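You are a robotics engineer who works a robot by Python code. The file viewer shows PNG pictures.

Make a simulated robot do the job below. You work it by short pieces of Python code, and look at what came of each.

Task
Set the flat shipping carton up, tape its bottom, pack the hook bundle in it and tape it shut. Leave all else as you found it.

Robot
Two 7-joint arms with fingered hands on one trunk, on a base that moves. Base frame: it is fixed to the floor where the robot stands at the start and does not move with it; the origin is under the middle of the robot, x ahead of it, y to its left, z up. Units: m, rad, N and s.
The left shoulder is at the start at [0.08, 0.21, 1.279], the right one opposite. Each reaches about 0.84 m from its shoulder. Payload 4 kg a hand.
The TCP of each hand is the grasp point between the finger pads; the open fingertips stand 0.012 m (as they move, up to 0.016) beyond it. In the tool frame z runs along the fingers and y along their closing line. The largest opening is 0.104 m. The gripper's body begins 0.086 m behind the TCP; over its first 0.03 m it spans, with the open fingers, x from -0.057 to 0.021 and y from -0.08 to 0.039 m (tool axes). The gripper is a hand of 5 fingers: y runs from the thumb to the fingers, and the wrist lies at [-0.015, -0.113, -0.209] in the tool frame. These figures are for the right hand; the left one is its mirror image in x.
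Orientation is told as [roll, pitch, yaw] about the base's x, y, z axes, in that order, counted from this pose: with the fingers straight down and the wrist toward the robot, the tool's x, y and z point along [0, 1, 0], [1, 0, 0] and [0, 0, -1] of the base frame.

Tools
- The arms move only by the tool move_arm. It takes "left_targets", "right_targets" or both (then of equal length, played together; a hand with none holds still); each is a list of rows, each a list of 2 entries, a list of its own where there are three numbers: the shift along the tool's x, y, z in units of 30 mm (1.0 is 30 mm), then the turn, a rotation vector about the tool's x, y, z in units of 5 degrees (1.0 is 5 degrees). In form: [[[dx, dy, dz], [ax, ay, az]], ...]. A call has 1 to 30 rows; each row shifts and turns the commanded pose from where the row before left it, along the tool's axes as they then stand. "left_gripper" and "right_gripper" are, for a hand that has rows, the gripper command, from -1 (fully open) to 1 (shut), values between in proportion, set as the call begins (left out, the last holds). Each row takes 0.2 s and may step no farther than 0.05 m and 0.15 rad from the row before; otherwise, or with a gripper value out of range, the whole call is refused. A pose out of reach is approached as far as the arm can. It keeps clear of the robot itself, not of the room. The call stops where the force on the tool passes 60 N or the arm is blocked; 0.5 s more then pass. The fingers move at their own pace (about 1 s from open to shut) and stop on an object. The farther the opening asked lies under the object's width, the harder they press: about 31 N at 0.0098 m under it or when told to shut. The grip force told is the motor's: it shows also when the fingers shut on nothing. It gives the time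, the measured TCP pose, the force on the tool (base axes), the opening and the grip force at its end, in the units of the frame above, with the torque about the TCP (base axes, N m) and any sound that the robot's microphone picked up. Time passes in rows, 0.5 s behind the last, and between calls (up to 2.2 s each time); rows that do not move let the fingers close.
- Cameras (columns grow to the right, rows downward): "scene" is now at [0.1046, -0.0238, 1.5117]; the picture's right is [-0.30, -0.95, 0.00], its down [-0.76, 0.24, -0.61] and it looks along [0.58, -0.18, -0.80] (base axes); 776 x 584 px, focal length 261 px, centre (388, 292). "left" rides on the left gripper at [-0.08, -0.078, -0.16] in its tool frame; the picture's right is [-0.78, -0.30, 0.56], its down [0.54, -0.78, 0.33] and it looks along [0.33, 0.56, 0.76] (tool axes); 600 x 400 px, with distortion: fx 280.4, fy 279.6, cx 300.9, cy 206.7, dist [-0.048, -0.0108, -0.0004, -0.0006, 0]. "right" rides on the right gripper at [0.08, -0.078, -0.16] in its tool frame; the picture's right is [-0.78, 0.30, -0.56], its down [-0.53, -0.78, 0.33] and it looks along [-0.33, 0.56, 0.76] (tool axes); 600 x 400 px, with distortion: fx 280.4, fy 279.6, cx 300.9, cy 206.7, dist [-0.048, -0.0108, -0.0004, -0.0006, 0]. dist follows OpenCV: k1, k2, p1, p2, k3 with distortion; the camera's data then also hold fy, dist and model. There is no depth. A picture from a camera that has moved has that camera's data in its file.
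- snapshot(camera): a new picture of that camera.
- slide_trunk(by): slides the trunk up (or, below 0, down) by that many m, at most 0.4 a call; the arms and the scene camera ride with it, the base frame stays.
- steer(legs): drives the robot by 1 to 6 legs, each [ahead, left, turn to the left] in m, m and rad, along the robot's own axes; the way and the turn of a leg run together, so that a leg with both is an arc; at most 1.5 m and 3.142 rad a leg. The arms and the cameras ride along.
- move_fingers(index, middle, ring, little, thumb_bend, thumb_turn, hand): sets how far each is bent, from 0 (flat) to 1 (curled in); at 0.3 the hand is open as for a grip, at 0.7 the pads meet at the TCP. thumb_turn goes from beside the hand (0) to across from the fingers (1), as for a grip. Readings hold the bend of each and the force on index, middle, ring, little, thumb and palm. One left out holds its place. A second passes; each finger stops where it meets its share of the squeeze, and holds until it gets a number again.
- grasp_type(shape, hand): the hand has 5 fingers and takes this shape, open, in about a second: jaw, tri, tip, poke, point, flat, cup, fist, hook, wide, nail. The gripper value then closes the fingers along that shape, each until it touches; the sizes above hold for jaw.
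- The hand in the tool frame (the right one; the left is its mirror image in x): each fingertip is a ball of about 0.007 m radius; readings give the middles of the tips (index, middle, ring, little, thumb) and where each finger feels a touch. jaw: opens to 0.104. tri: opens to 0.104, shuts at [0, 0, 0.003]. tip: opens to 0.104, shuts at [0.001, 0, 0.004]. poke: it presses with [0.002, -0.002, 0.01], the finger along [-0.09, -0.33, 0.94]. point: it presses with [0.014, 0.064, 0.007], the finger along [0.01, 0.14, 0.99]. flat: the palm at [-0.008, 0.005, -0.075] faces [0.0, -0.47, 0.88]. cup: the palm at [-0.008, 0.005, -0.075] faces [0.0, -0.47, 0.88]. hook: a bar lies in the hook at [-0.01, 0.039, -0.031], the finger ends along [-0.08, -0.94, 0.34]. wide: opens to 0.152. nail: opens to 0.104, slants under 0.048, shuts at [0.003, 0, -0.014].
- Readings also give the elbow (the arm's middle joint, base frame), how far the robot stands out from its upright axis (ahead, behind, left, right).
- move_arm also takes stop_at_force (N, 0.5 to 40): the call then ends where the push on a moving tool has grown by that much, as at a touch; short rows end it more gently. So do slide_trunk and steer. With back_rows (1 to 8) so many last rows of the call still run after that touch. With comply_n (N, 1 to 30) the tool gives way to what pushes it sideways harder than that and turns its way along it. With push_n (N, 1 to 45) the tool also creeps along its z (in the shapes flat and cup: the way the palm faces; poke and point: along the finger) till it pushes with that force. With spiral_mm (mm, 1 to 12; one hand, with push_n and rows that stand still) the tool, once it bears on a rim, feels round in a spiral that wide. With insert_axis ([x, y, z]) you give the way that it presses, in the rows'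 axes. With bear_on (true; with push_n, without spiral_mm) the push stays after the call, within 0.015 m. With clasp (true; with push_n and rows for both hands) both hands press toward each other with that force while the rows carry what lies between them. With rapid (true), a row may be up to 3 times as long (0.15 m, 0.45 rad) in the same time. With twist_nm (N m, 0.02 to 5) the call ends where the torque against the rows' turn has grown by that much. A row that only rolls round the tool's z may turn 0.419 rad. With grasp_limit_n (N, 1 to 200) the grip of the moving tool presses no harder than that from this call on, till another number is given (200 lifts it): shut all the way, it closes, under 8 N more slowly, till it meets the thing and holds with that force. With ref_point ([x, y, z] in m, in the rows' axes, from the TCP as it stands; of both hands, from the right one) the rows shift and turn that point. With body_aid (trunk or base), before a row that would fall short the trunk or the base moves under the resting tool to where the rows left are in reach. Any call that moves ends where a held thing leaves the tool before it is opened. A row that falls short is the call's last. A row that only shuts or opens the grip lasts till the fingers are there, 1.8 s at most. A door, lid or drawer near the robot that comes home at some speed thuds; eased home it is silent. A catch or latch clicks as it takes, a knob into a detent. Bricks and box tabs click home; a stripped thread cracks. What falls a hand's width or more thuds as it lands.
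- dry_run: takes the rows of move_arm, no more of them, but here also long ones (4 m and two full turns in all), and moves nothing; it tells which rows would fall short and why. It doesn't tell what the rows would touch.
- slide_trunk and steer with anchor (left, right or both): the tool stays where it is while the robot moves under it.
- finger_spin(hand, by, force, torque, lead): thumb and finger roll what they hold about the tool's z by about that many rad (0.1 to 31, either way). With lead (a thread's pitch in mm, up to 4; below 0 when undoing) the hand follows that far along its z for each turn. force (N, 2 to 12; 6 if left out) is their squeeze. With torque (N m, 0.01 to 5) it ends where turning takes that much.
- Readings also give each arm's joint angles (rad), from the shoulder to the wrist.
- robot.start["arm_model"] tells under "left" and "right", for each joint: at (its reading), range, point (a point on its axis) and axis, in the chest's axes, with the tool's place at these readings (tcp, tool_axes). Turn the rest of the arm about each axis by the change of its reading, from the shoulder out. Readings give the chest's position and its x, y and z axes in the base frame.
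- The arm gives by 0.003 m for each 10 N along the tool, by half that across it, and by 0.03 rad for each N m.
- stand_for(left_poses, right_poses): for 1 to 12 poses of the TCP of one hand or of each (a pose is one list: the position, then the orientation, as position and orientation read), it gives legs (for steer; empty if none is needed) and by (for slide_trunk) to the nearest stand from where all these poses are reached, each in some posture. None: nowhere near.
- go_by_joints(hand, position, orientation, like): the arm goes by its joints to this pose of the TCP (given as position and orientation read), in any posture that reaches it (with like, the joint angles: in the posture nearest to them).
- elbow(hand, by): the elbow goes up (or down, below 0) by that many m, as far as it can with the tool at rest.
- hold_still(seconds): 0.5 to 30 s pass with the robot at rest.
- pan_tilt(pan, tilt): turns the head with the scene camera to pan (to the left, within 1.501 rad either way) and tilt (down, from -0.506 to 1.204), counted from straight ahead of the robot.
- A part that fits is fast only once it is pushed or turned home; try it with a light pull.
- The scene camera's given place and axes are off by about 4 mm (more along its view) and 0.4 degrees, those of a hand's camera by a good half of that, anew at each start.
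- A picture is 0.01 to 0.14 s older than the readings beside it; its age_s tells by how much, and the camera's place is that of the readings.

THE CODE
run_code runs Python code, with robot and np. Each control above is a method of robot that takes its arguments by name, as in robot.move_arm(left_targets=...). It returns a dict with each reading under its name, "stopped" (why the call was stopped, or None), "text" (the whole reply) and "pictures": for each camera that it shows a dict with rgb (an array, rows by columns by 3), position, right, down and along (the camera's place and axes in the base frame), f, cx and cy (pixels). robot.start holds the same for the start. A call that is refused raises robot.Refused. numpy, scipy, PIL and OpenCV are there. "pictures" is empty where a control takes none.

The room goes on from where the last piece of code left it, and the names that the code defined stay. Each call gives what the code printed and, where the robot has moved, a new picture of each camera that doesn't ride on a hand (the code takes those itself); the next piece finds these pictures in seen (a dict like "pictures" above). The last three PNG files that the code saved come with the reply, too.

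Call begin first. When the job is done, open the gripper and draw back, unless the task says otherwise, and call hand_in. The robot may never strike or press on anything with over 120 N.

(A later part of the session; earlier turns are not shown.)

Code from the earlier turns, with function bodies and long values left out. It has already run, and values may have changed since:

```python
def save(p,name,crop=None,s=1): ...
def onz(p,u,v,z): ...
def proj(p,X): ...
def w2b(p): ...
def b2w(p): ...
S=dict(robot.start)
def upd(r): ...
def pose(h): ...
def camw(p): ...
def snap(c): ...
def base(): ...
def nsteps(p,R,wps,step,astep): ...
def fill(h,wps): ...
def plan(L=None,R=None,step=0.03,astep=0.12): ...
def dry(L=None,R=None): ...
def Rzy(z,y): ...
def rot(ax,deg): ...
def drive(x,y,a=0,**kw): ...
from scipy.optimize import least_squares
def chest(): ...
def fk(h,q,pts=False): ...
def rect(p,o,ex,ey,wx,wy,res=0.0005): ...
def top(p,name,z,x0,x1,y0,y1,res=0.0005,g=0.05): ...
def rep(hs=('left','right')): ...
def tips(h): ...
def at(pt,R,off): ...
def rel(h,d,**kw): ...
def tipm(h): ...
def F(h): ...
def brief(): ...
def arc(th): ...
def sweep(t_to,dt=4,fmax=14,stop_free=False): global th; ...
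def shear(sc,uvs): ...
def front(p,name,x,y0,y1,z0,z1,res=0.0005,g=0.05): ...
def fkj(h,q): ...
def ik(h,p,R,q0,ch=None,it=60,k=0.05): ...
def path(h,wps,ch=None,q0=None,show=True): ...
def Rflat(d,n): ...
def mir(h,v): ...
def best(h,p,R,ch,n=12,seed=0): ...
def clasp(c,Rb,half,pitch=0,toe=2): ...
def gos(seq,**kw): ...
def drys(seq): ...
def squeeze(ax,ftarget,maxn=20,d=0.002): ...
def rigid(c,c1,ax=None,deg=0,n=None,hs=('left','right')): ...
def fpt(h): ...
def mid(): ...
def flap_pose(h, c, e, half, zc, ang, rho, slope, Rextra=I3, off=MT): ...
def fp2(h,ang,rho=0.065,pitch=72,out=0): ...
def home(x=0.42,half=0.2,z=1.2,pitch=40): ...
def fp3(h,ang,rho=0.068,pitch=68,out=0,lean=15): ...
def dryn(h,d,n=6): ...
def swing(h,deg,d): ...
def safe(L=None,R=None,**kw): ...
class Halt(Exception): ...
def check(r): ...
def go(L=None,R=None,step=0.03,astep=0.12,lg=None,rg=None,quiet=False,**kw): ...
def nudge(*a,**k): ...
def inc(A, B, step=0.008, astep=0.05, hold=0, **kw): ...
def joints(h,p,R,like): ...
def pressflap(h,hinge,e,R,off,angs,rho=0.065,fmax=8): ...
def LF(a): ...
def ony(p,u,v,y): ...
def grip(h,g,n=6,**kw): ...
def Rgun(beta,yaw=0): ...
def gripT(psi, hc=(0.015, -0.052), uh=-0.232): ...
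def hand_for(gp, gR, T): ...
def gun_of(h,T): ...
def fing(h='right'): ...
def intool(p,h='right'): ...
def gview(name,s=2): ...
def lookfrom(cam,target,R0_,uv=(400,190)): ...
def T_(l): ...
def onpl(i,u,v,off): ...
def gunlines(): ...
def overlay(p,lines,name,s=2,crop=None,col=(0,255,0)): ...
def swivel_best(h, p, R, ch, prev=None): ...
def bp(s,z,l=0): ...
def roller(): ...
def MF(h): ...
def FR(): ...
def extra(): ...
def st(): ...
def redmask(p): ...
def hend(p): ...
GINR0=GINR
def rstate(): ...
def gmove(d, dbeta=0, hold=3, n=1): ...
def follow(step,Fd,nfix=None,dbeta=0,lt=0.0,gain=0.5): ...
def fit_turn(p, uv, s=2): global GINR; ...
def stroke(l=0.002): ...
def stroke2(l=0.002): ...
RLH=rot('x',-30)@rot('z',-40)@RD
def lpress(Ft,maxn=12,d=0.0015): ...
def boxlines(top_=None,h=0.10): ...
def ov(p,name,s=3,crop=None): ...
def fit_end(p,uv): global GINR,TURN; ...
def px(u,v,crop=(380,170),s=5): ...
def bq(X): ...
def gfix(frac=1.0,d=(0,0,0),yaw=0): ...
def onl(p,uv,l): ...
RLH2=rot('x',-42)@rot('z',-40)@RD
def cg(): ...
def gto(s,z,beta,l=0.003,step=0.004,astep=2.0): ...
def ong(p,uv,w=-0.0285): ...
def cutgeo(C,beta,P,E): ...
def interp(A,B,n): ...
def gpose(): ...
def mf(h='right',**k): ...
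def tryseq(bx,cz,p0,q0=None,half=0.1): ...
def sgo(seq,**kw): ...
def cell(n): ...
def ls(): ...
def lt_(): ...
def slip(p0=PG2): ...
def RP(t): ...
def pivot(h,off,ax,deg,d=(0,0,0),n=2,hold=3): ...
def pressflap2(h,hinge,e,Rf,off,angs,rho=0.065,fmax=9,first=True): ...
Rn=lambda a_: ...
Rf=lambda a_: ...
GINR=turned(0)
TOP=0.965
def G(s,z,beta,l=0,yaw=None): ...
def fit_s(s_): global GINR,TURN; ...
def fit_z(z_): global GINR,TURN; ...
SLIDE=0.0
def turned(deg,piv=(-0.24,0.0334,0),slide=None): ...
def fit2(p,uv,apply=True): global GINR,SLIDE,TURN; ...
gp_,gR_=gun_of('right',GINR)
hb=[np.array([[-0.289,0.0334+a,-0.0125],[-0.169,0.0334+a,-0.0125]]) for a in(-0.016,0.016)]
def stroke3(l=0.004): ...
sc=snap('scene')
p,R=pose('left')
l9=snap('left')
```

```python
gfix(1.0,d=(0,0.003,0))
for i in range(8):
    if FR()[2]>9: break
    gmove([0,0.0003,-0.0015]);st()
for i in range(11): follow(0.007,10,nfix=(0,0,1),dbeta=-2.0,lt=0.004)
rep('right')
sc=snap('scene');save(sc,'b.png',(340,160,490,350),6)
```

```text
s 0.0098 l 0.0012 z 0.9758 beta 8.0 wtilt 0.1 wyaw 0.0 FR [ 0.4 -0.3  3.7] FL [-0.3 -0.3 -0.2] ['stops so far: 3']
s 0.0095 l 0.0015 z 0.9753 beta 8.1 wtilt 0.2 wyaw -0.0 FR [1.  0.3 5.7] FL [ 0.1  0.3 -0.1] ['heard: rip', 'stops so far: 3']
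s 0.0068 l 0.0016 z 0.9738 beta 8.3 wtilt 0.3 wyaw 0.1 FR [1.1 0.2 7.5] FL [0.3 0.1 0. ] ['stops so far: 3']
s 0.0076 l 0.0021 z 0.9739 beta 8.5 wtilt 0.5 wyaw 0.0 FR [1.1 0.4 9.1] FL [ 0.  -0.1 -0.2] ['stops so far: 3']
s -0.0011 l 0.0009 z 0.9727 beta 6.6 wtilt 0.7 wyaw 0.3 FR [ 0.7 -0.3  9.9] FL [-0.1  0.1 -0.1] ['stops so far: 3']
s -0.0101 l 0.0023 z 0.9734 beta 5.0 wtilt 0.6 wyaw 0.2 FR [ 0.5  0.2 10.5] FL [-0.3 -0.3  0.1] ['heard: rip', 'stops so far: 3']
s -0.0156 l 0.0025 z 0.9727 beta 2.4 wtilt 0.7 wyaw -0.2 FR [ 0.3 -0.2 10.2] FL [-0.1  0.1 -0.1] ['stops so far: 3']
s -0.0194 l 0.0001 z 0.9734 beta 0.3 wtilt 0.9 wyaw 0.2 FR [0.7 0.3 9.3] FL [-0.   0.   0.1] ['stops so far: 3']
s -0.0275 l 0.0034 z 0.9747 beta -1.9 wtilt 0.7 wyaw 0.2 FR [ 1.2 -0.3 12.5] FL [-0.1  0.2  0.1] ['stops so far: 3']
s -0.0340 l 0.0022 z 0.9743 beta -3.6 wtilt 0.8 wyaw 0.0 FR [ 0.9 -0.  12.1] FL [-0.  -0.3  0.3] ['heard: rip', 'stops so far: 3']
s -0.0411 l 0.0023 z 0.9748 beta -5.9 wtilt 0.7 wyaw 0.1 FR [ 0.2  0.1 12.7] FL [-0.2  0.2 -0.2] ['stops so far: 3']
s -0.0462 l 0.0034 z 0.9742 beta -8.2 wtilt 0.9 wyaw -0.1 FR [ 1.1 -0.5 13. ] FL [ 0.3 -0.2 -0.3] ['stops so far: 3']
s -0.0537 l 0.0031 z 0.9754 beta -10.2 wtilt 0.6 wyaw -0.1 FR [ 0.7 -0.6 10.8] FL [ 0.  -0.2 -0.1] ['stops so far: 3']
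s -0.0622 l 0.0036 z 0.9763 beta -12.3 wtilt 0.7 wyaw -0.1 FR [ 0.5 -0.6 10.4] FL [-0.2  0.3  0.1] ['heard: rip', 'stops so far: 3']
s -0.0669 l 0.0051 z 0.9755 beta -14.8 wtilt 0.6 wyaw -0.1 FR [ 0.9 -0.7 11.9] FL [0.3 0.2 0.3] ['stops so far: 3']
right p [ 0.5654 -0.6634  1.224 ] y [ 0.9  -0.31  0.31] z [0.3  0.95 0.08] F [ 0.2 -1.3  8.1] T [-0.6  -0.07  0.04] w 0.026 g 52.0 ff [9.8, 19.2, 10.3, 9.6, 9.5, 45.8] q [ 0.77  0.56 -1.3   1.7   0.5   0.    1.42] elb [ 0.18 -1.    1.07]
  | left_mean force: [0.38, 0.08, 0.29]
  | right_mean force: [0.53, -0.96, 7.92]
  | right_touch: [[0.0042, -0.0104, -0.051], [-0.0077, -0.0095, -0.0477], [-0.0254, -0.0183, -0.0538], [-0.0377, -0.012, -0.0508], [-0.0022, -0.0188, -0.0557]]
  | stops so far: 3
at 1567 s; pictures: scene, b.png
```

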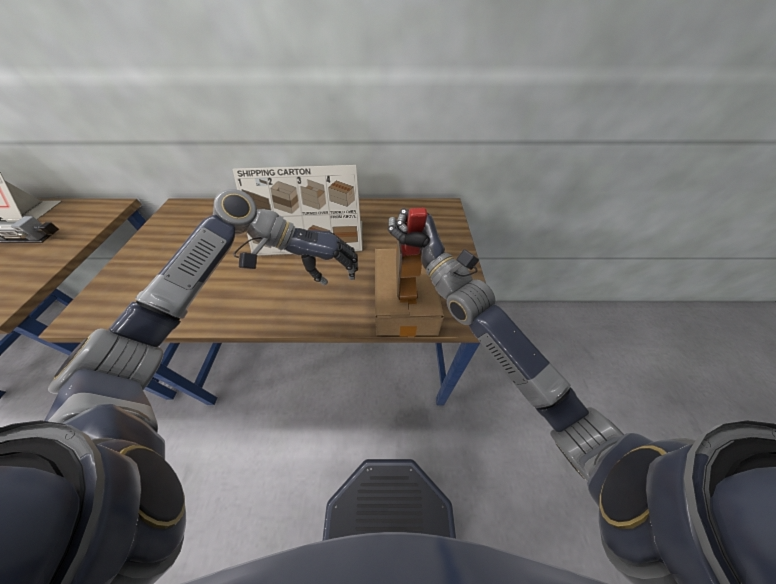

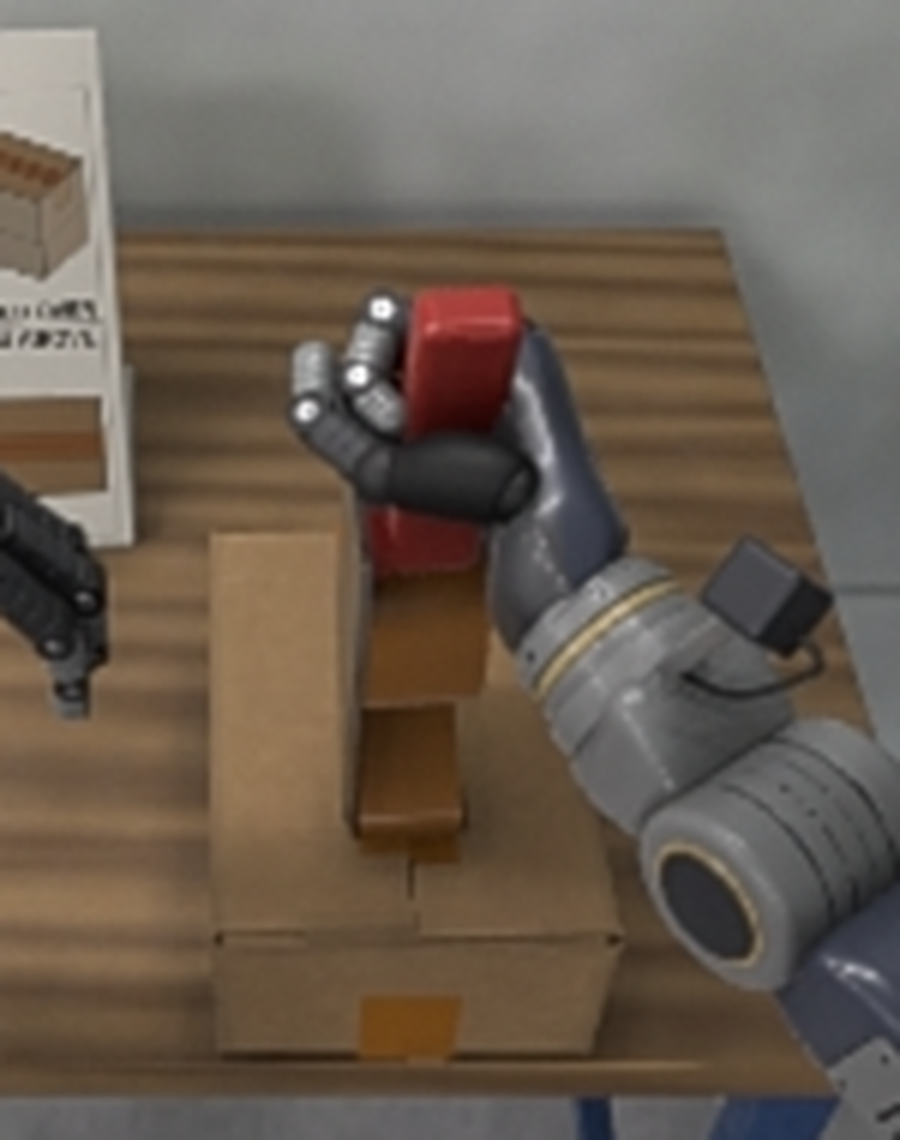

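```python
ch=[-0.10,-0.70,1.265,0]
path('left',[(bp(-0.025,TOP+0.012,0.058),RLH2),(bp(-0.025,TOP+0.012,0.064),RLH)],ch=ch)
safe(L=[(bp(0.0,1.13,0.2),RLH)],lg=0.88)
r=upd(robot.slide_trunk(by=-0.06,anchor='right'));print(r['stopped']);st()
b=base();drive(b[0]-0.10,b[1]-0.02,b[2],anchor='right');st();rep();print(chest()[0])
```

```text
l q [ 0.11  1.08 -0.41  0.35  1.63 -1.01 -0.98] err 0.000 margin 0.31 j4 elb [ 0.23 -0.45  1.11] wr [ 0.53 -0.47  1.08]
l q [ 0.12  1.08 -0.46  0.5   1.37 -0.99 -0.78] err 0.000 margin 0.46 j4 elb [ 0.23 -0.45  1.11] wr [ 0.53 -0.49  1.12]
left p [ 0.6282 -0.5255  1.1316] y [ 0.77 -0.56  0.32] z [-0.   -0.5  -0.87] F [ 0.2 -0.8  0.2] T [ 0.01 -0.02  0.01] w 0.005 g 0.1 ff [0.1, 0.0, 0.0, 0.1, 0.0, 0.0] q [ 0.74  1.15 -1.08  1.14  1.74 -1.06 -0.45] elb [ 0.27 -0.27  1.19]
  | right_touch: [[0.004, -0.0114, -0.0515], [-0.008, -0.0097, -0.0466], [-0.0252, -0.018, -0.0533], [-0.0374, -0.0117, -0.0515], [-0.0022, -0.0187, -0.0552]]
  | stops so far: 3
None
s -0.0674 l 0.0050 z 0.9755 beta -14.8 wtilt 0.7 wyaw -0.1 FR [ 0.7 -1.  12.3] FL [-1.2  0.6 -0.3] ['stops so far: 3']
base [-0.0972 -0.695   0.005 ] None
s -0.0660 l 0.0048 z 0.9764 beta -14.8 wtilt 0.8 wyaw 0.1 FR [ 1.5 -0.4 13. ] FL [ 0.  -0.8  0. ] ['stops so far: 3']
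left p [ 0.5273 -0.5468  1.0713] y [ 0.77 -0.56  0.32] z [-0.   -0.5  -0.87] F [ 0.  -0.8  0. ] T [0.01 0.01 0.  ] w 0.005 g 0.1 ff [0.0, 0.0, 0.0, 0.0, 0.0, 0.0] q [ 0.74  1.15 -1.09  1.14  1.76 -1.06 -0.46] elb [ 0.17 -0.29  1.14]
right p [ 0.5661 -0.6629  1.2247] y [ 0.9  -0.31  0.31] z [0.3  0.95 0.08] F [ 1.4 -0.5  9. ] T [-0.61 -0.03  0.05] w 0.026 g 51.7 ff [9.8, 19.1, 10.2, 9.8, 9.1, 45.5] q [ 0.4   0.88 -1.02  1.36  0.59 -0.01  1.52] elb [ 0.18 -1.01  1.07]
  | right_touch: [[0.0034, -0.0098, -0.0505], [-0.0074, -0.0104, -0.0477], [-0.0257, -0.0175, -0.0543], [-0.0378, -0.0125, -0.0508], [-0.0016, -0.0188, -0.0548]]
  | stops so far: 3
[-0.0946 -0.6959  1.2654]
at 1573 s; pictures: scene
```

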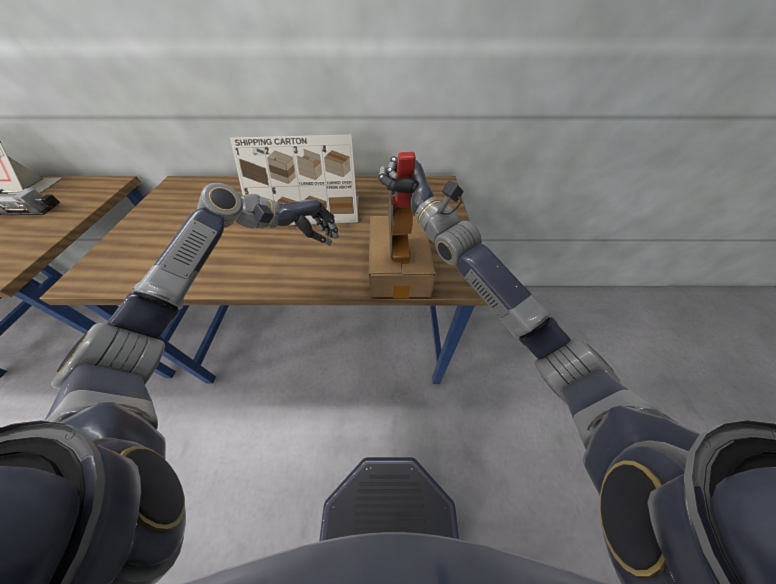

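```python
gfix(0.7)
for i in range(5): follow(0.007,10,nfix=(0,0,1),dbeta=-3,lt=0.004)
safe(L=[(bp(-0.03,TOP+0.05,0.068),RLH)])
r=go(L=[(bp(-0.03,TOP+0.005,0.068),RLH)],step=0.004,stop_at_force=5,quiet=True)
lpress(13)
print([bq(t).round(3) for t in tips('left')])
st()
pl=snap('left');ov(pl,'b.png',s=4,crop=(330,120,600,400))
```

```text
s -0.0669 l 0.0023 z 0.9770 beta -14.4 wtilt 1.0 wyaw -0.1 FR [-0.1 -0.   4.4] FL [0.1 0.2 0. ] ['stops so far: 3']
s -0.0718 l 0.0022 z 0.9755 beta -17.9 wtilt 0.7 wyaw 0.1 FR [0.5 0.3 7.8] FL [0.3 0.2 0.1] ['stops so far: 3']
s -0.0784 l 0.0059 z 0.9752 beta -20.9 wtilt 0.4 wyaw 0.1 FR [0.5 0.3 7.8] FL [-0.1  0.3  0. ] ['stops so far: 3']
s -0.0854 l 0.0028 z 0.9761 beta -24.1 wtilt 0.6 wyaw -0.4 FR [0.5 0.2 6.9] FL [-0.4 -0.6  0.2] ['stops so far: 3']
s -0.0927 l 0.0034 z 0.9758 beta -27.1 wtilt 0.7 wyaw -0.4 FR [0.3 0.2 7. ] FL [-0.3 -0.1  0.1] ['heard: rip', 'stops so far: 3']
s -0.1015 l 0.0045 z 0.9752 beta -30.2 wtilt 0.7 wyaw -0.6 FR [ 0.3 -0.   7.4] FL [-0.1 -0.2  0.4] ['stops so far: 3']
left p [ 0.5995 -0.6584  1.0145] y [ 0.77 -0.56  0.32] z [-0.   -0.5  -0.87] F [ 0.5 -0.5 -0.4] T [-0.01 -0.02  0.  ] w 0.005 g 0.0 ff [0.0, 0.0, 0.0, 0.0, 0.0, 0.1] q [ 0.31  1.17 -1.03  0.69  1.77 -0.88 -0.61] elb [ 0.23 -0.38  1.14]
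  | right_touch: [[0.0043, -0.0104, -0.0503], [-0.0086, -0.0098, -0.0472], [-0.0259, -0.0189, -0.0545], [-0.0388, -0.0109, -0.0521], [-0.0014, -0.0187, -0.055]]
  | stops so far: 3
left p [ 0.6046 -0.6629  0.9799] y [ 0.77 -0.56  0.32] z [ 0.   -0.5  -0.87] F [ 0.2 -0.1 -0.2] T [-0.02 -0.01  0.04] w 0.0052 g 0.0 ff [0.0, 0.1, 0.0, 0.1, 0.3, 0.1] q [ 0.25  1.13 -0.98  0.59  1.79 -0.86 -0.72] elb [ 0.23 -0.4   1.13]
STOPPED stopped in row 12 (left hand): the force on the tool changed by as much as was asked; the commanded pose now lies on the row's line, as far along as the tool got
  | left_touch: [-, -, -, -, [0.0062, -0.0119, 0.0125]]
  | right_touch: [[0.0039, -0.0113, -0.0509], [-0.008, -0.0095, -0.0472], [-0.0247, -0.0185, -0.055], [-0.0391, -0.0111, -0.0522], [-0.0018, -0.0178, -0.0553]]
  | stops so far: 3
  | stopped in row 12 (left hand): the force on the tool changed by as much as was asked; the commanded pose now lies on the row's line, as far along as the tool got
left [ 0.6056 -0.6624  0.9807] [-1.   1.6 15.3] [0.1, 0.0, 6.0, 0.0, 9.1, 0.0]
[array([-0.023,  0.055,  0.983]), array([-0.011,  0.066,  0.976]), array([0.   , 0.078, 0.974]), array([0.012, 0.092, 0.98 ]), array([-0.034,  0.072,  0.975])]
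s -0.1002 l 0.0024 z 0.9756 beta -30.3 wtilt 0.9 wyaw -0.5 FR [0.  0.2 4.7] FL [-1.   1.6 15.3] ['stops so far: 3']
at 1592 s; pictures: scene, b.png
```

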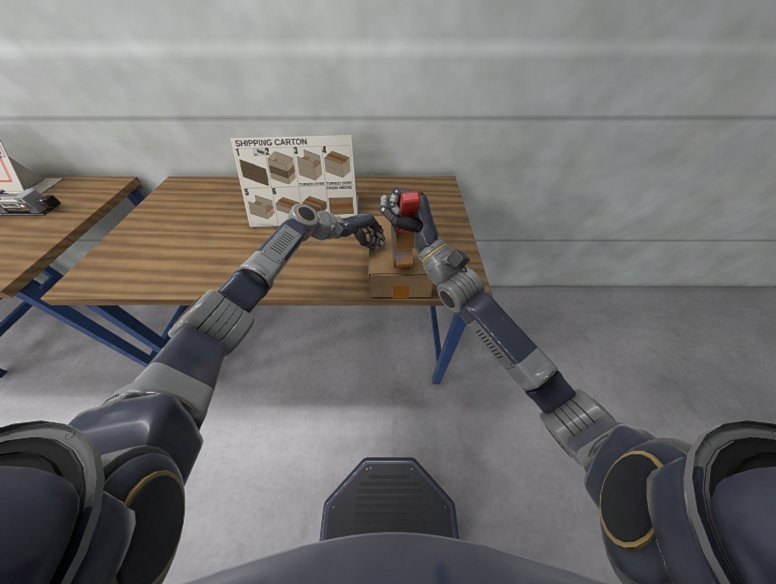

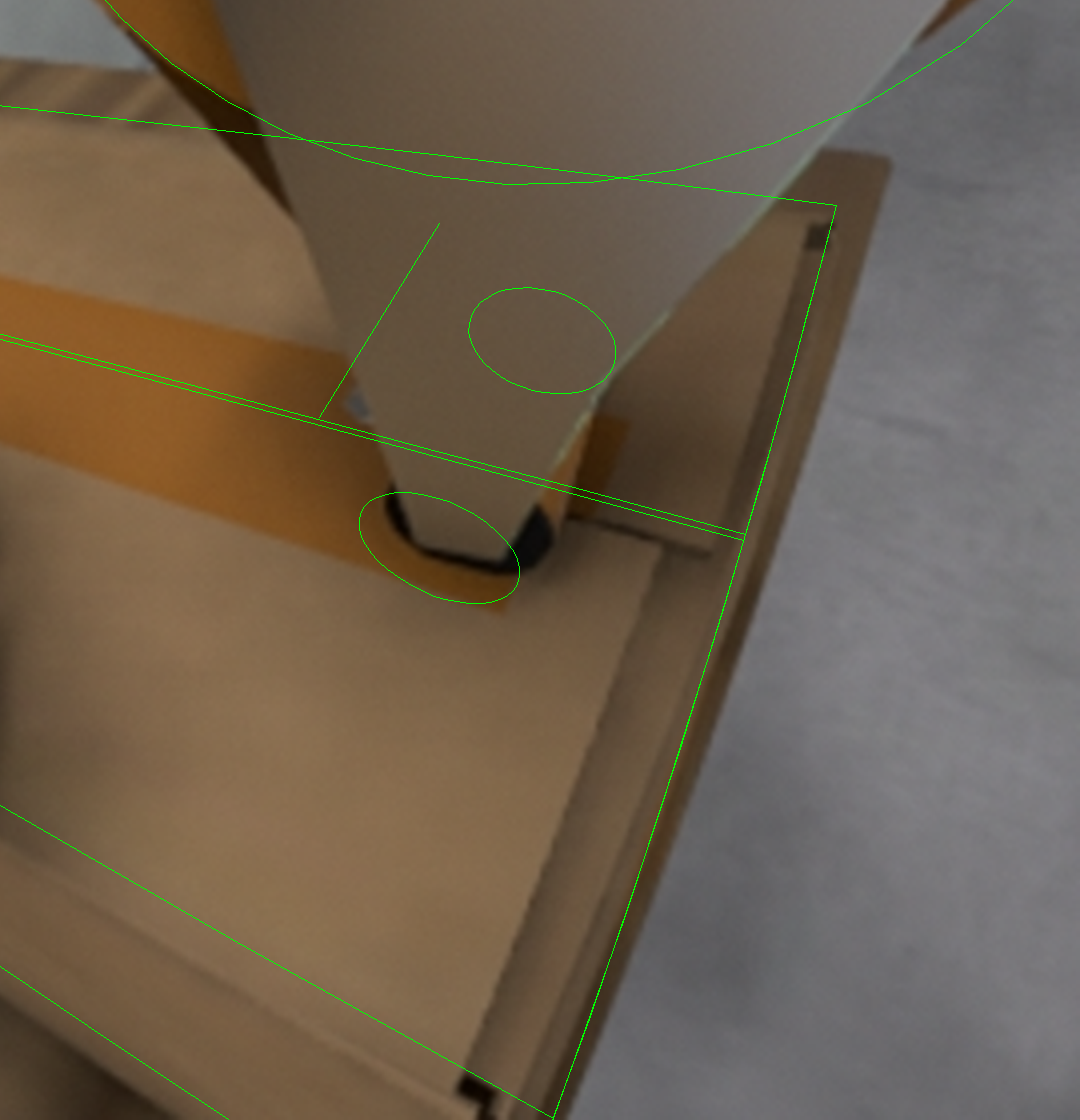

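```python
fit2(pl,(330+470/4-.5,120+515/4-.5))
for i in range(4):
    if FR()[2]>8.5: break
    follow(0,10,nfix=(0,0,1),lt=0.004,gain=1.0)
for i in range(5): follow(0.004,9.5,nfix=(0,0,1),dbeta=-2.5,lt=0.004,gain=0.8)
pl=snap('left');ov(pl,'b.png',s=4,crop=(330,120,600,400))
```

```text
turn,slide(cm) [ 1.7394 -1.3151] s -0.1048 l 0.0027 z 0.9860 beta -30.6 wtilt 0.9 wyaw -0.5
s -0.1058 l 0.0024 z 0.9864 beta -30.8 wtilt 1.2 wyaw -0.4 FR [-0.6  0.2  7.8] FL [ 0.3  1.2 14.8] ['stops so far: 3']
s -0.1050 l 0.0028 z 0.9849 beta -31.1 wtilt 1.3 wyaw -0.4 FR [-1.2  0.3  9.8] FL [ 0.   1.2 14.8] ['stops so far: 3']
s -0.1079 l 0.0022 z 0.9837 beta -33.4 wtilt 1.1 wyaw -0.7 FR [ 0.  -0.4  6.7] FL [-1.2  1.8 14.9] ['stops so far: 3']
s -0.1112 l 0.0042 z 0.9846 beta -36.4 wtilt 1.0 wyaw -0.6 FR [-0.3 -0.4  7.4] FL [-0.8  1.2 14.8] ['stops so far: 3']
s -0.1168 l 0.0050 z 0.9822 beta -38.7 wtilt 1.1 wyaw -0.7 FR [ 0.5 -0.2  6.9] FL [-1.3  2.5 15.1] ['stops so far: 3']
s -0.1210 l 0.0021 z 0.9783 beta -41.3 wtilt 1.0 wyaw -0.9 FR [0.9 0.  6.6] FL [-1.6  1.6 15.2] ['stops so far: 3']
s -0.1221 l 0.0044 z 0.9777 beta -44.2 wtilt 0.9 wyaw -0.9 FR [ 0.6 -0.3  7.3] FL [-0.8  1.7 15.2] ['stops so far: 3']
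at 1601 s; pictures: scene, b.png
```

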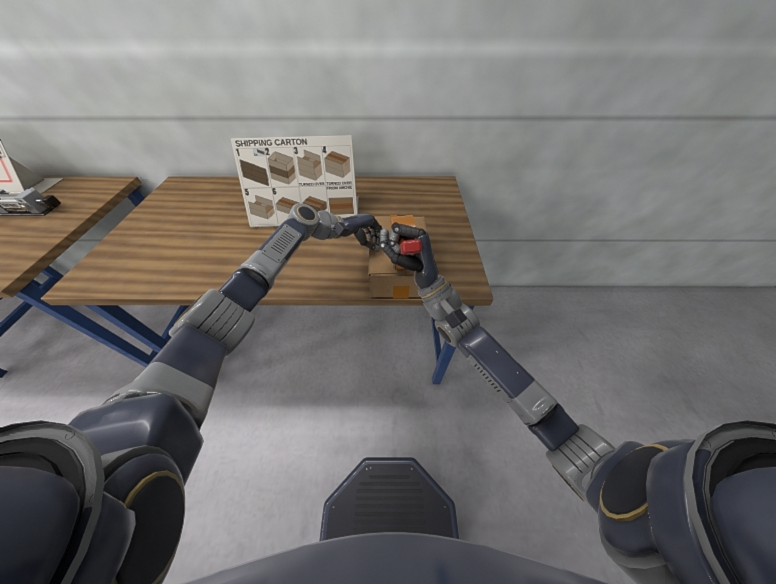

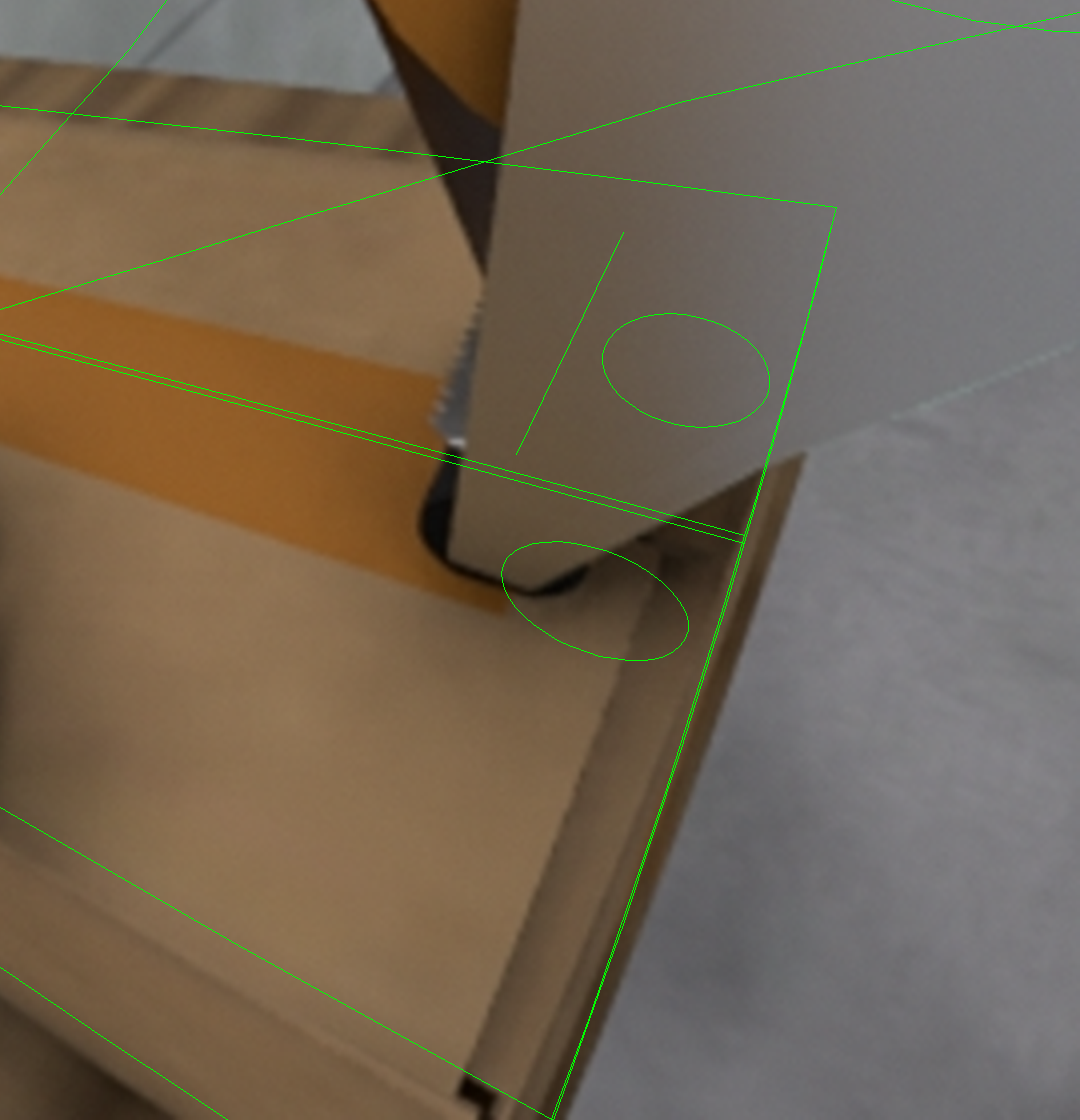

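```python
WOFF=0.0
def turned(deg,piv=(-0.24,0.0334,0),slide=None,woff=None):
    p,R=GINR0;piv=np.array(piv);Rn=R@rot('z',deg);sl=SLIDE if slide is None else slide;wo=WOFF if woff is None else woff
    return (p+R@piv-Rn@piv+Rn[:,0]*sl+Rn[:,2]*wo,Rn)
def fit3(p,uv,z=None,s=None):
    global GINR,TURN,SLIDE,WOFF
    def res(x):
        gp,gR=gun_of('right',turned(x[0],slide=x[1]/100,woff=x[2]/100));q=bq(gp)
        r=list(proj(p,gp+gR@[0,0,-0.025])[0]-np.array(uv))
        if z is not None: r.append((q[2]-z)*3000)
        if s is not None: r.append((q[0]-s)*3000)
        return r+[(x[1]/100-SLIDE)*100,(x[2]/100-WOFF)*(100 if (z is not None or s is not None) else 5000)]
    sol=least_squares(res,[TURN,SLIDE*100,WOFF*100])
    TURN=sol.x[0];SLIDE=sol.x[1]/100;WOFF=sol.x[2]/100;GINR=turned(TURN)
    print('turn,slide,woff(cm)',sol.x,np.round(sol.fun,1),roller())
SLIDE=-0.003
fit3(pl,(330+508/4-.5,120+533/4-.5),z=0.977)
for nm,uv in(('Lflap end',(660,545)),('Rflap end',(712,553)),('Lcorner',(462,1075)),('tapeL',(500,612)),('seam',(650,538))):
    print(nm,bq(onz(pl,330+uv[0]/4-.5,120+uv[1]/4-.5,TOP)).round(4))
ov(pl,'b.png',s=2)
```

```text
turn,slide,woff(cm) [ 3.9757 -0.409   0.8042] [-0.   0.1  0.  -0.1  0.8] s -0.1085 l -0.0039 z 0.9770 beta -46.5 wtilt 0.9 wyaw -0.9
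Lflap end [-0.1265  0.005   0.965 ]
Rflap end [-0.1333  0.0037  0.965 ]
Lcorner [-0.1268  0.0924  0.965 ]
tapeL [-0.1095  0.027   0.965 ]
seam [-0.1249  0.0042  0.965 ]
at 1601 s; pictures: b.png
```

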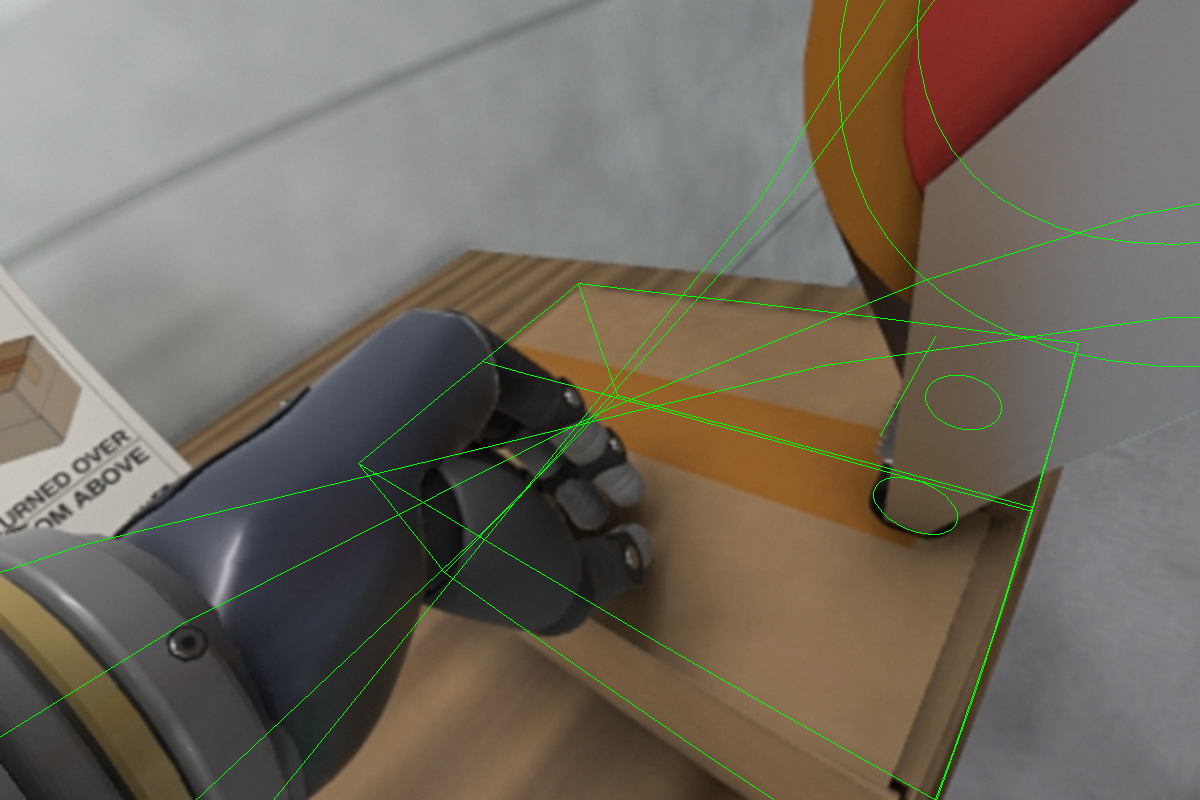

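```python
for i in range(4):
    gmove([-0.002,0.002,-0.0005],dbeta=-0.5);st()
for i in range(4):
    if rstate()[0][0]<-0.127: break
    follow(0.003,8,nfix=(0,0,1),dbeta=-1,lt=0.004,gain=0.6)
pl=snap('left');ov(pl,'b.png',s=4,crop=(330,120,600,400))
```

```text
s -0.1110 l -0.0035 z 0.9766 beta -47.1 wtilt 1.1 wyaw -1.0 FR [ 0.8 -0.5  7.7] FL [-1.1  1.8 15.4] ['stops so far: 3']
s -0.1119 l -0.0026 z 0.9758 beta -47.7 wtilt 1.2 wyaw -0.9 FR [ 1.  -0.4  7.4] FL [-2.2  1.6 15.7] ['heard: rip', 'stops so far: 3']
s -0.1157 l -0.0003 z 0.9747 beta -47.9 wtilt 1.1 wyaw -1.2 FR [ 0.7 -0.8  7. ] FL [-1.9  1.5 14.8] ['stops so far: 3']
s -0.1167 l 0.0018 z 0.9759 beta -48.6 wtilt 1.1 wyaw -1.0 FR [ 0.5 -0.   7.1] FL [-2.1  1.7 15.2] ['stops so far: 3']
s -0.1182 l 0.0028 z 0.9745 beta -49.6 wtilt 1.1 wyaw -1.0 FR [ 0.9 -0.6  6.9] FL [-2.4  2.2 15.6] ['stops so far: 3']
s -0.1234 l 0.0035 z 0.9736 beta -50.6 wtilt 1.0 wyaw -0.8 FR [0.6 0.  6.8] FL [-0.7  1.6 14.7] ['stops so far: 3']
s -0.1264 l 0.0036 z 0.9736 beta -51.8 wtilt 0.9 wyaw -0.8 FR [0.7 0.1 7. ] FL [-0.7  1.7 15.4] ['stops so far: 3']
s -0.1279 l 0.0056 z 0.9725 beta -52.8 wtilt 1.1 wyaw -0.9 FR [ 1. -0.  7.] FL [-1.3  1.5 15. ] ['stops so far: 3']
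at 1609 s; pictures: scene, b.png
```

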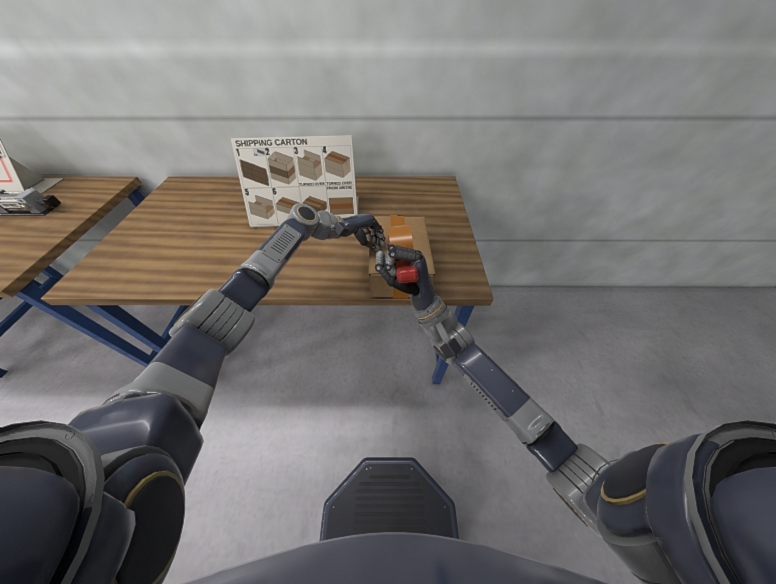

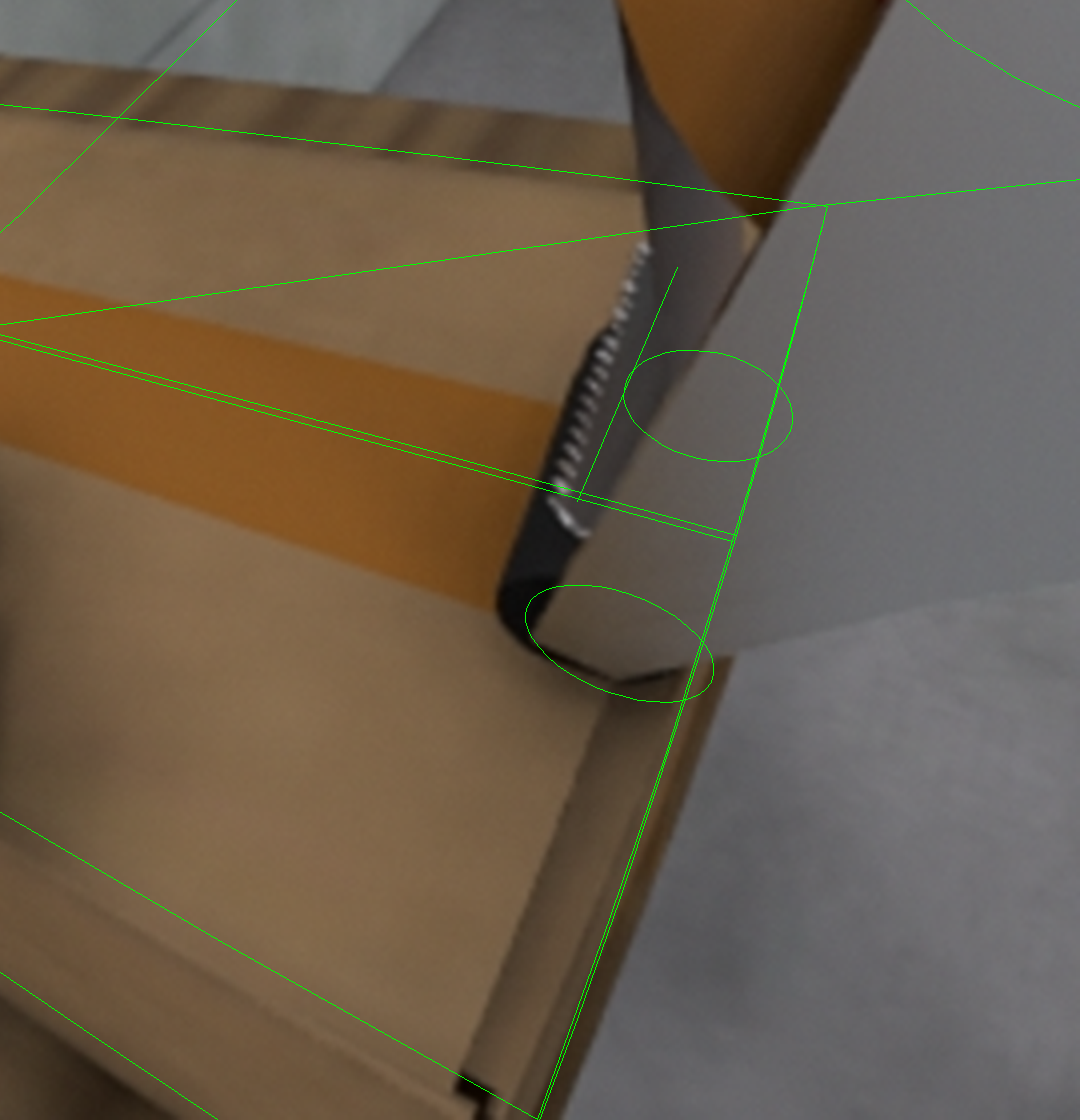

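```python
fit3(pl,(330+592/4-.5,120+628/4-.5),z=0.977)
for i in range(4):
    if rstate()[0][0]<-0.129: break
    follow(0.003,6,nfix=(0,0,1),dbeta=0,lt=0.004,gain=0.6)
for i in range(14):
    f=FR();q,b,R=rstate()
    if (f[0]<-2.5 and abs(f[2])<1.2) or np.linalg.norm(f)<1.2: break
    follow(0.002,4.5,nfix=None if np.linalg.norm(f)>2.5 else (-0.7,0,0.7),dbeta=0,lt=0.004)
rep('right')
pl=snap('left');ov(pl,'b.png',s=4,crop=(330,120,600,400))
```

```text
turn,slide,woff(cm) [ 5.3067 -0.5139  0.6176] [ 0.  -0.  -0.  -0.1 -0.2] s -0.1248 l 0.0075 z 0.9770 beta -54.1 wtilt 1.1 wyaw -0.9
s -0.1293 l 0.0053 z 0.9784 beta -53.9 wtilt 1.0 wyaw -0.7 FR [1.1 0.4 6.5] FL [-1.6  1.2 15.3] ['stops so far: 3']
s -0.1324 l 0.0060 z 0.9791 beta -53.4 wtilt 0.9 wyaw -0.6 FR [-0.7  0.2  6.9] FL [-1.3  1.4 14.8] ['stops so far: 3']
s -0.1340 l 0.0062 z 0.9785 beta -53.2 wtilt 0.6 wyaw -0.4 FR [0.6 1.3 4.4] FL [-2.4  1.6 15.5] ['stops so far: 3']
s -0.1415 l 0.0047 z 0.9732 beta -51.7 wtilt 0.6 wyaw -1.0 FR [-1.2  0.8  3.1] FL [-1.6  1.5 15.6] ['stops so far: 3']
s -0.1398 l 0.0054 z 0.9753 beta -52.3 wtilt 0.4 wyaw -1.0 FR [-0.5  0.4  0.1] FL [-1.9  1.2 15.9] ['stops so far: 3']
right p [ 0.3463 -0.6632  1.1696] y [ 0.58 -0.33  0.75] z [0.21 0.94 0.25] F [-0.9 -0.  -4.1] T [ 0.26  0.52 -0.05] w 0.0262 g 41.8 ff [10.0, 13.5, 7.3, 10.3, 7.8, 33.7] q [ 1.1   0.35 -1.72  1.68  0.13  0.67  1.24] elb [ 0.01 -1.01  0.99]
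  | left_mean force: [-1.53, 1.65, 15.88]
  | left_touch: [-, -, [0.0322, 0.0094, 0.0084], -, [0.0063, -0.0118, 0.0107]]
  | right_mean force: [-0.68, 0.38, -3.87]
  | right_touch: [[0.0044, -0.011, -0.0513], [-0.0079, -0.01, -0.0472], [-0.0253, -0.0184, -0.0565], [-0.0401, -0.01, -0.0528], [-0.0007, -0.0186, -0.0552]]
  | stops so far: 3
at 1614 s; pictures: scene, b.png
```

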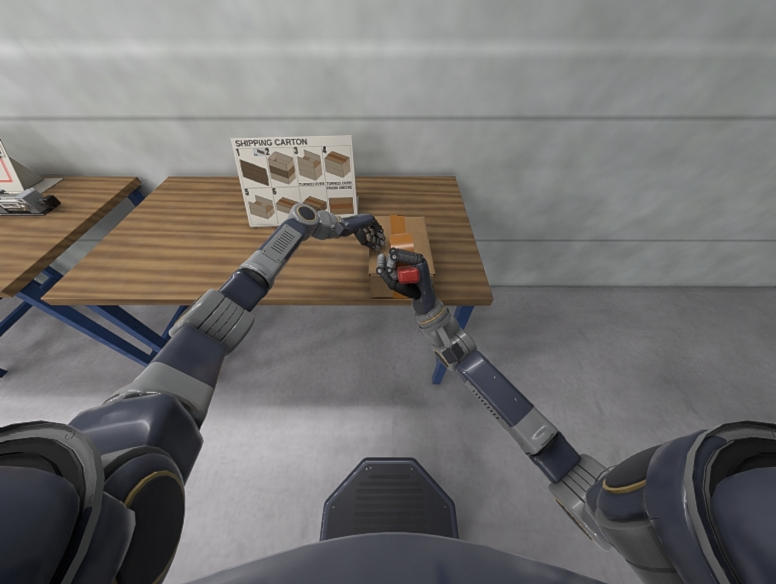

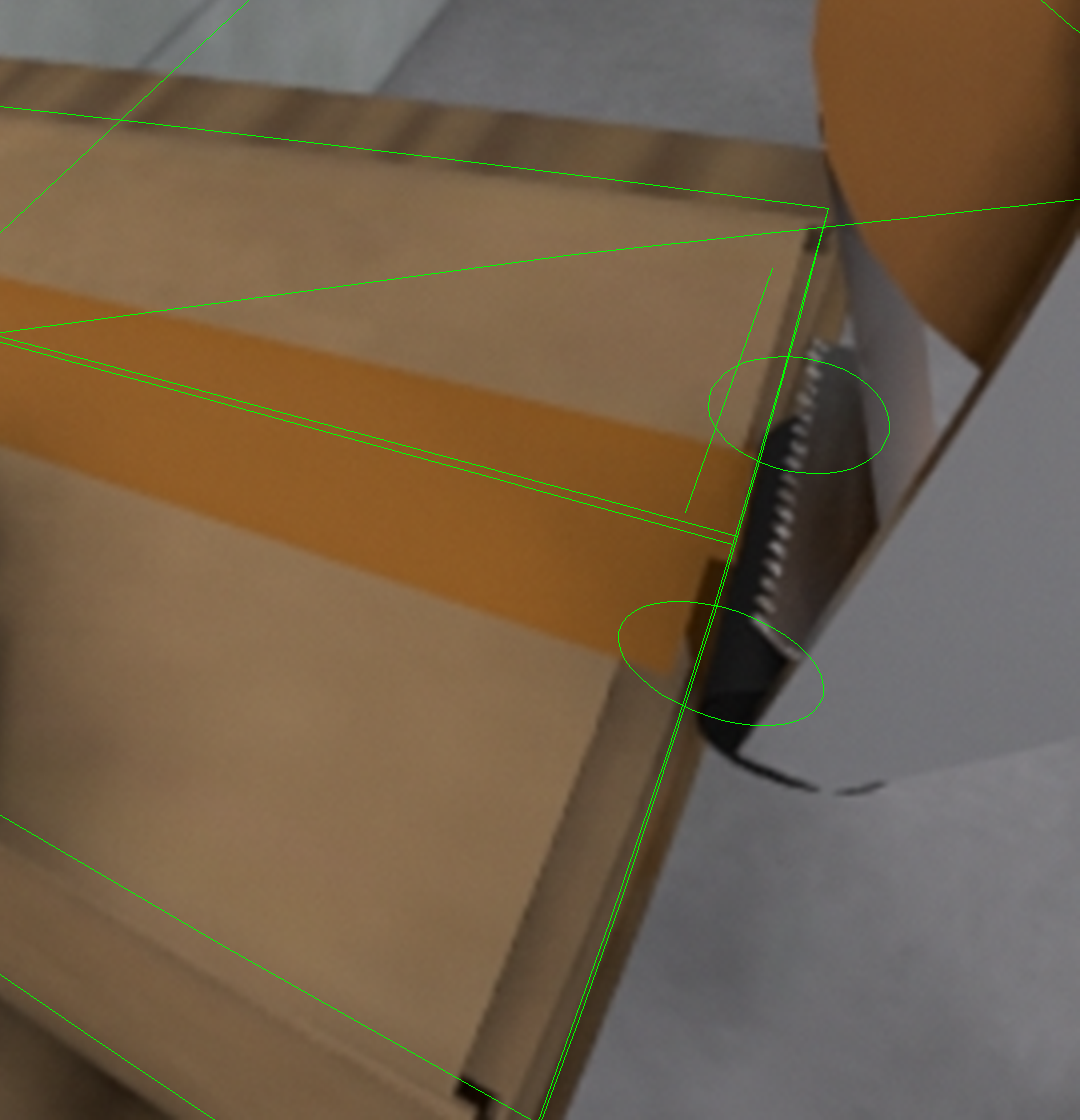

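```python
fit_end(pl,(330+800/4-.5,120+738/4-.5))
gfix(1.0,yaw=-2.3)
q,b,R=rstate()
gmove([-0.151-q[0],0.004-q[1],TOP-0.012-q[2]],n=3);st()
for i in range(16):
    gmove([0.0015,0,0]);st()
    if FR()[0]<-5.5: break
pl=snap('left');ov(pl,'b.png',s=4,crop=(330,120,600,400))
```

```text
turn (np.float64(1.0863461701184292), np.float64(1.599999999999941)) s -0.1512 l 0.0055 z 0.9650 beta -48.6 wtilt 0.4 wyaw -1.0
s -0.1512 l 0.0057 z 0.9655 beta -48.8 wtilt 0.2 wyaw -2.0 FR [-0.5  0.   0.3] FL [-1.   1.4 15. ] ['stops so far: 3']
s -0.1498 l 0.0028 z 0.9514 beta -48.5 wtilt 0.1 wyaw -2.1 FR [-1.1  0.2 -0.1] FL [-2.   1.5 15.6] ['stops so far: 3']
s -0.1507 l 0.0043 z 0.9502 beta -48.5 wtilt 0.1 wyaw -2.1 FR [-1.1  0.5 -0.2] FL [-2.4  2.1 15.2] ['stops so far: 3']
s -0.1489 l 0.0036 z 0.9512 beta -48.3 wtilt 0.1 wyaw -2.3 FR [-1.7  0.1  0.1] FL [-2.   1.7 15.5] ['stops so far: 3']
s -0.1496 l 0.0042 z 0.9511 beta -48.2 wtilt 0.0 wyaw -2.3 FR [-1.8  0.2  0.1] FL [-2.2  1.3 15.1] ['stops so far: 3']
s -0.1469 l 0.0042 z 0.9485 beta -48.1 wtilt 0.1 wyaw -2.2 FR [-2.1  0.3  0.1] FL [-2.1  1.9 15.7] ['stops so far: 3']
s -0.1461 l 0.0040 z 0.9509 beta -48.1 wtilt 0.1 wyaw -2.2 FR [-2.4  0.6 -0.1] FL [-1.3  1.7 15.2] ['stops so far: 3']
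s -0.1427 l 0.0031 z 0.9498 beta -48.1 wtilt 0.2 wyaw -2.3 FR [-2.2  0.1  0.2] FL [-1.4  0.9 16.1] ['stops so far: 3']
s -0.1439 l 0.0043 z 0.9509 beta -48.0 wtilt 0.1 wyaw -2.3 FR [-2.8  0.5  0.6] FL [-1.   1.6 15.6] ['stops so far: 3']
s -0.1411 l 0.0037 z 0.9506 beta -48.0 wtilt 0.1 wyaw -2.3 FR [-2.9  0.4  0. ] FL [ 0.4  1.2 14.9] ['stops so far: 3']
s -0.1417 l 0.0033 z 0.9495 beta -48.0 wtilt 0.1 wyaw -2.3 FR [-3.1  0.3  0.2] FL [-1.   1.7 15.2] ['stops so far: 3']
s -0.1395 l 0.0037 z 0.9490 beta -47.8 wtilt -0.0 wyaw -2.3 FR [-3.   0.2 -0.3] FL [-0.5  1.4 15.8] ['stops so far: 3']
s -0.1373 l 0.0033 z 0.9499 beta -47.9 wtilt 0.2 wyaw -2.5 FR [-2.7 -0.  -0. ] FL [-1.9  2.2 15.3] ['stops so far: 3']
s -0.1367 l 0.0039 z 0.9495 beta -47.9 wtilt 0.2 wyaw -2.5 FR [-2.7  0.2  0.3] FL [-0.9  1.3 14.5] ['stops so far: 3']
s -0.1356 l 0.0033 z 0.9497 beta -47.9 wtilt 0.1 wyaw -2.3 FR [-3.1  0.6  0.3] FL [-1.7  1.5 15.7] ['stops so far: 3']
s -0.1316 l 0.0039 z 0.9519 beta -47.9 wtilt 0.1 wyaw -2.3 FR [-3.3  0.3  0.1] FL [-0.6  1.7 15.3] ['stops so far: 3']
s -0.1303 l 0.0041 z 0.9506 beta -47.9 wtilt 0.1 wyaw -2.3 FR [-3.2  0.5  0.4] FL [-0.6  1.3 15. ] ['stops so far: 3']
s -0.1296 l 0.0040 z 0.9511 beta -47.8 wtilt 0.1 wyaw -2.3 FR [-4.2  0.4  1.5] FL [-0.5  1.2 15.4] ['heard: snap', 'stops so far: 3']
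at 1633 s; pictures: scene, b.png
```

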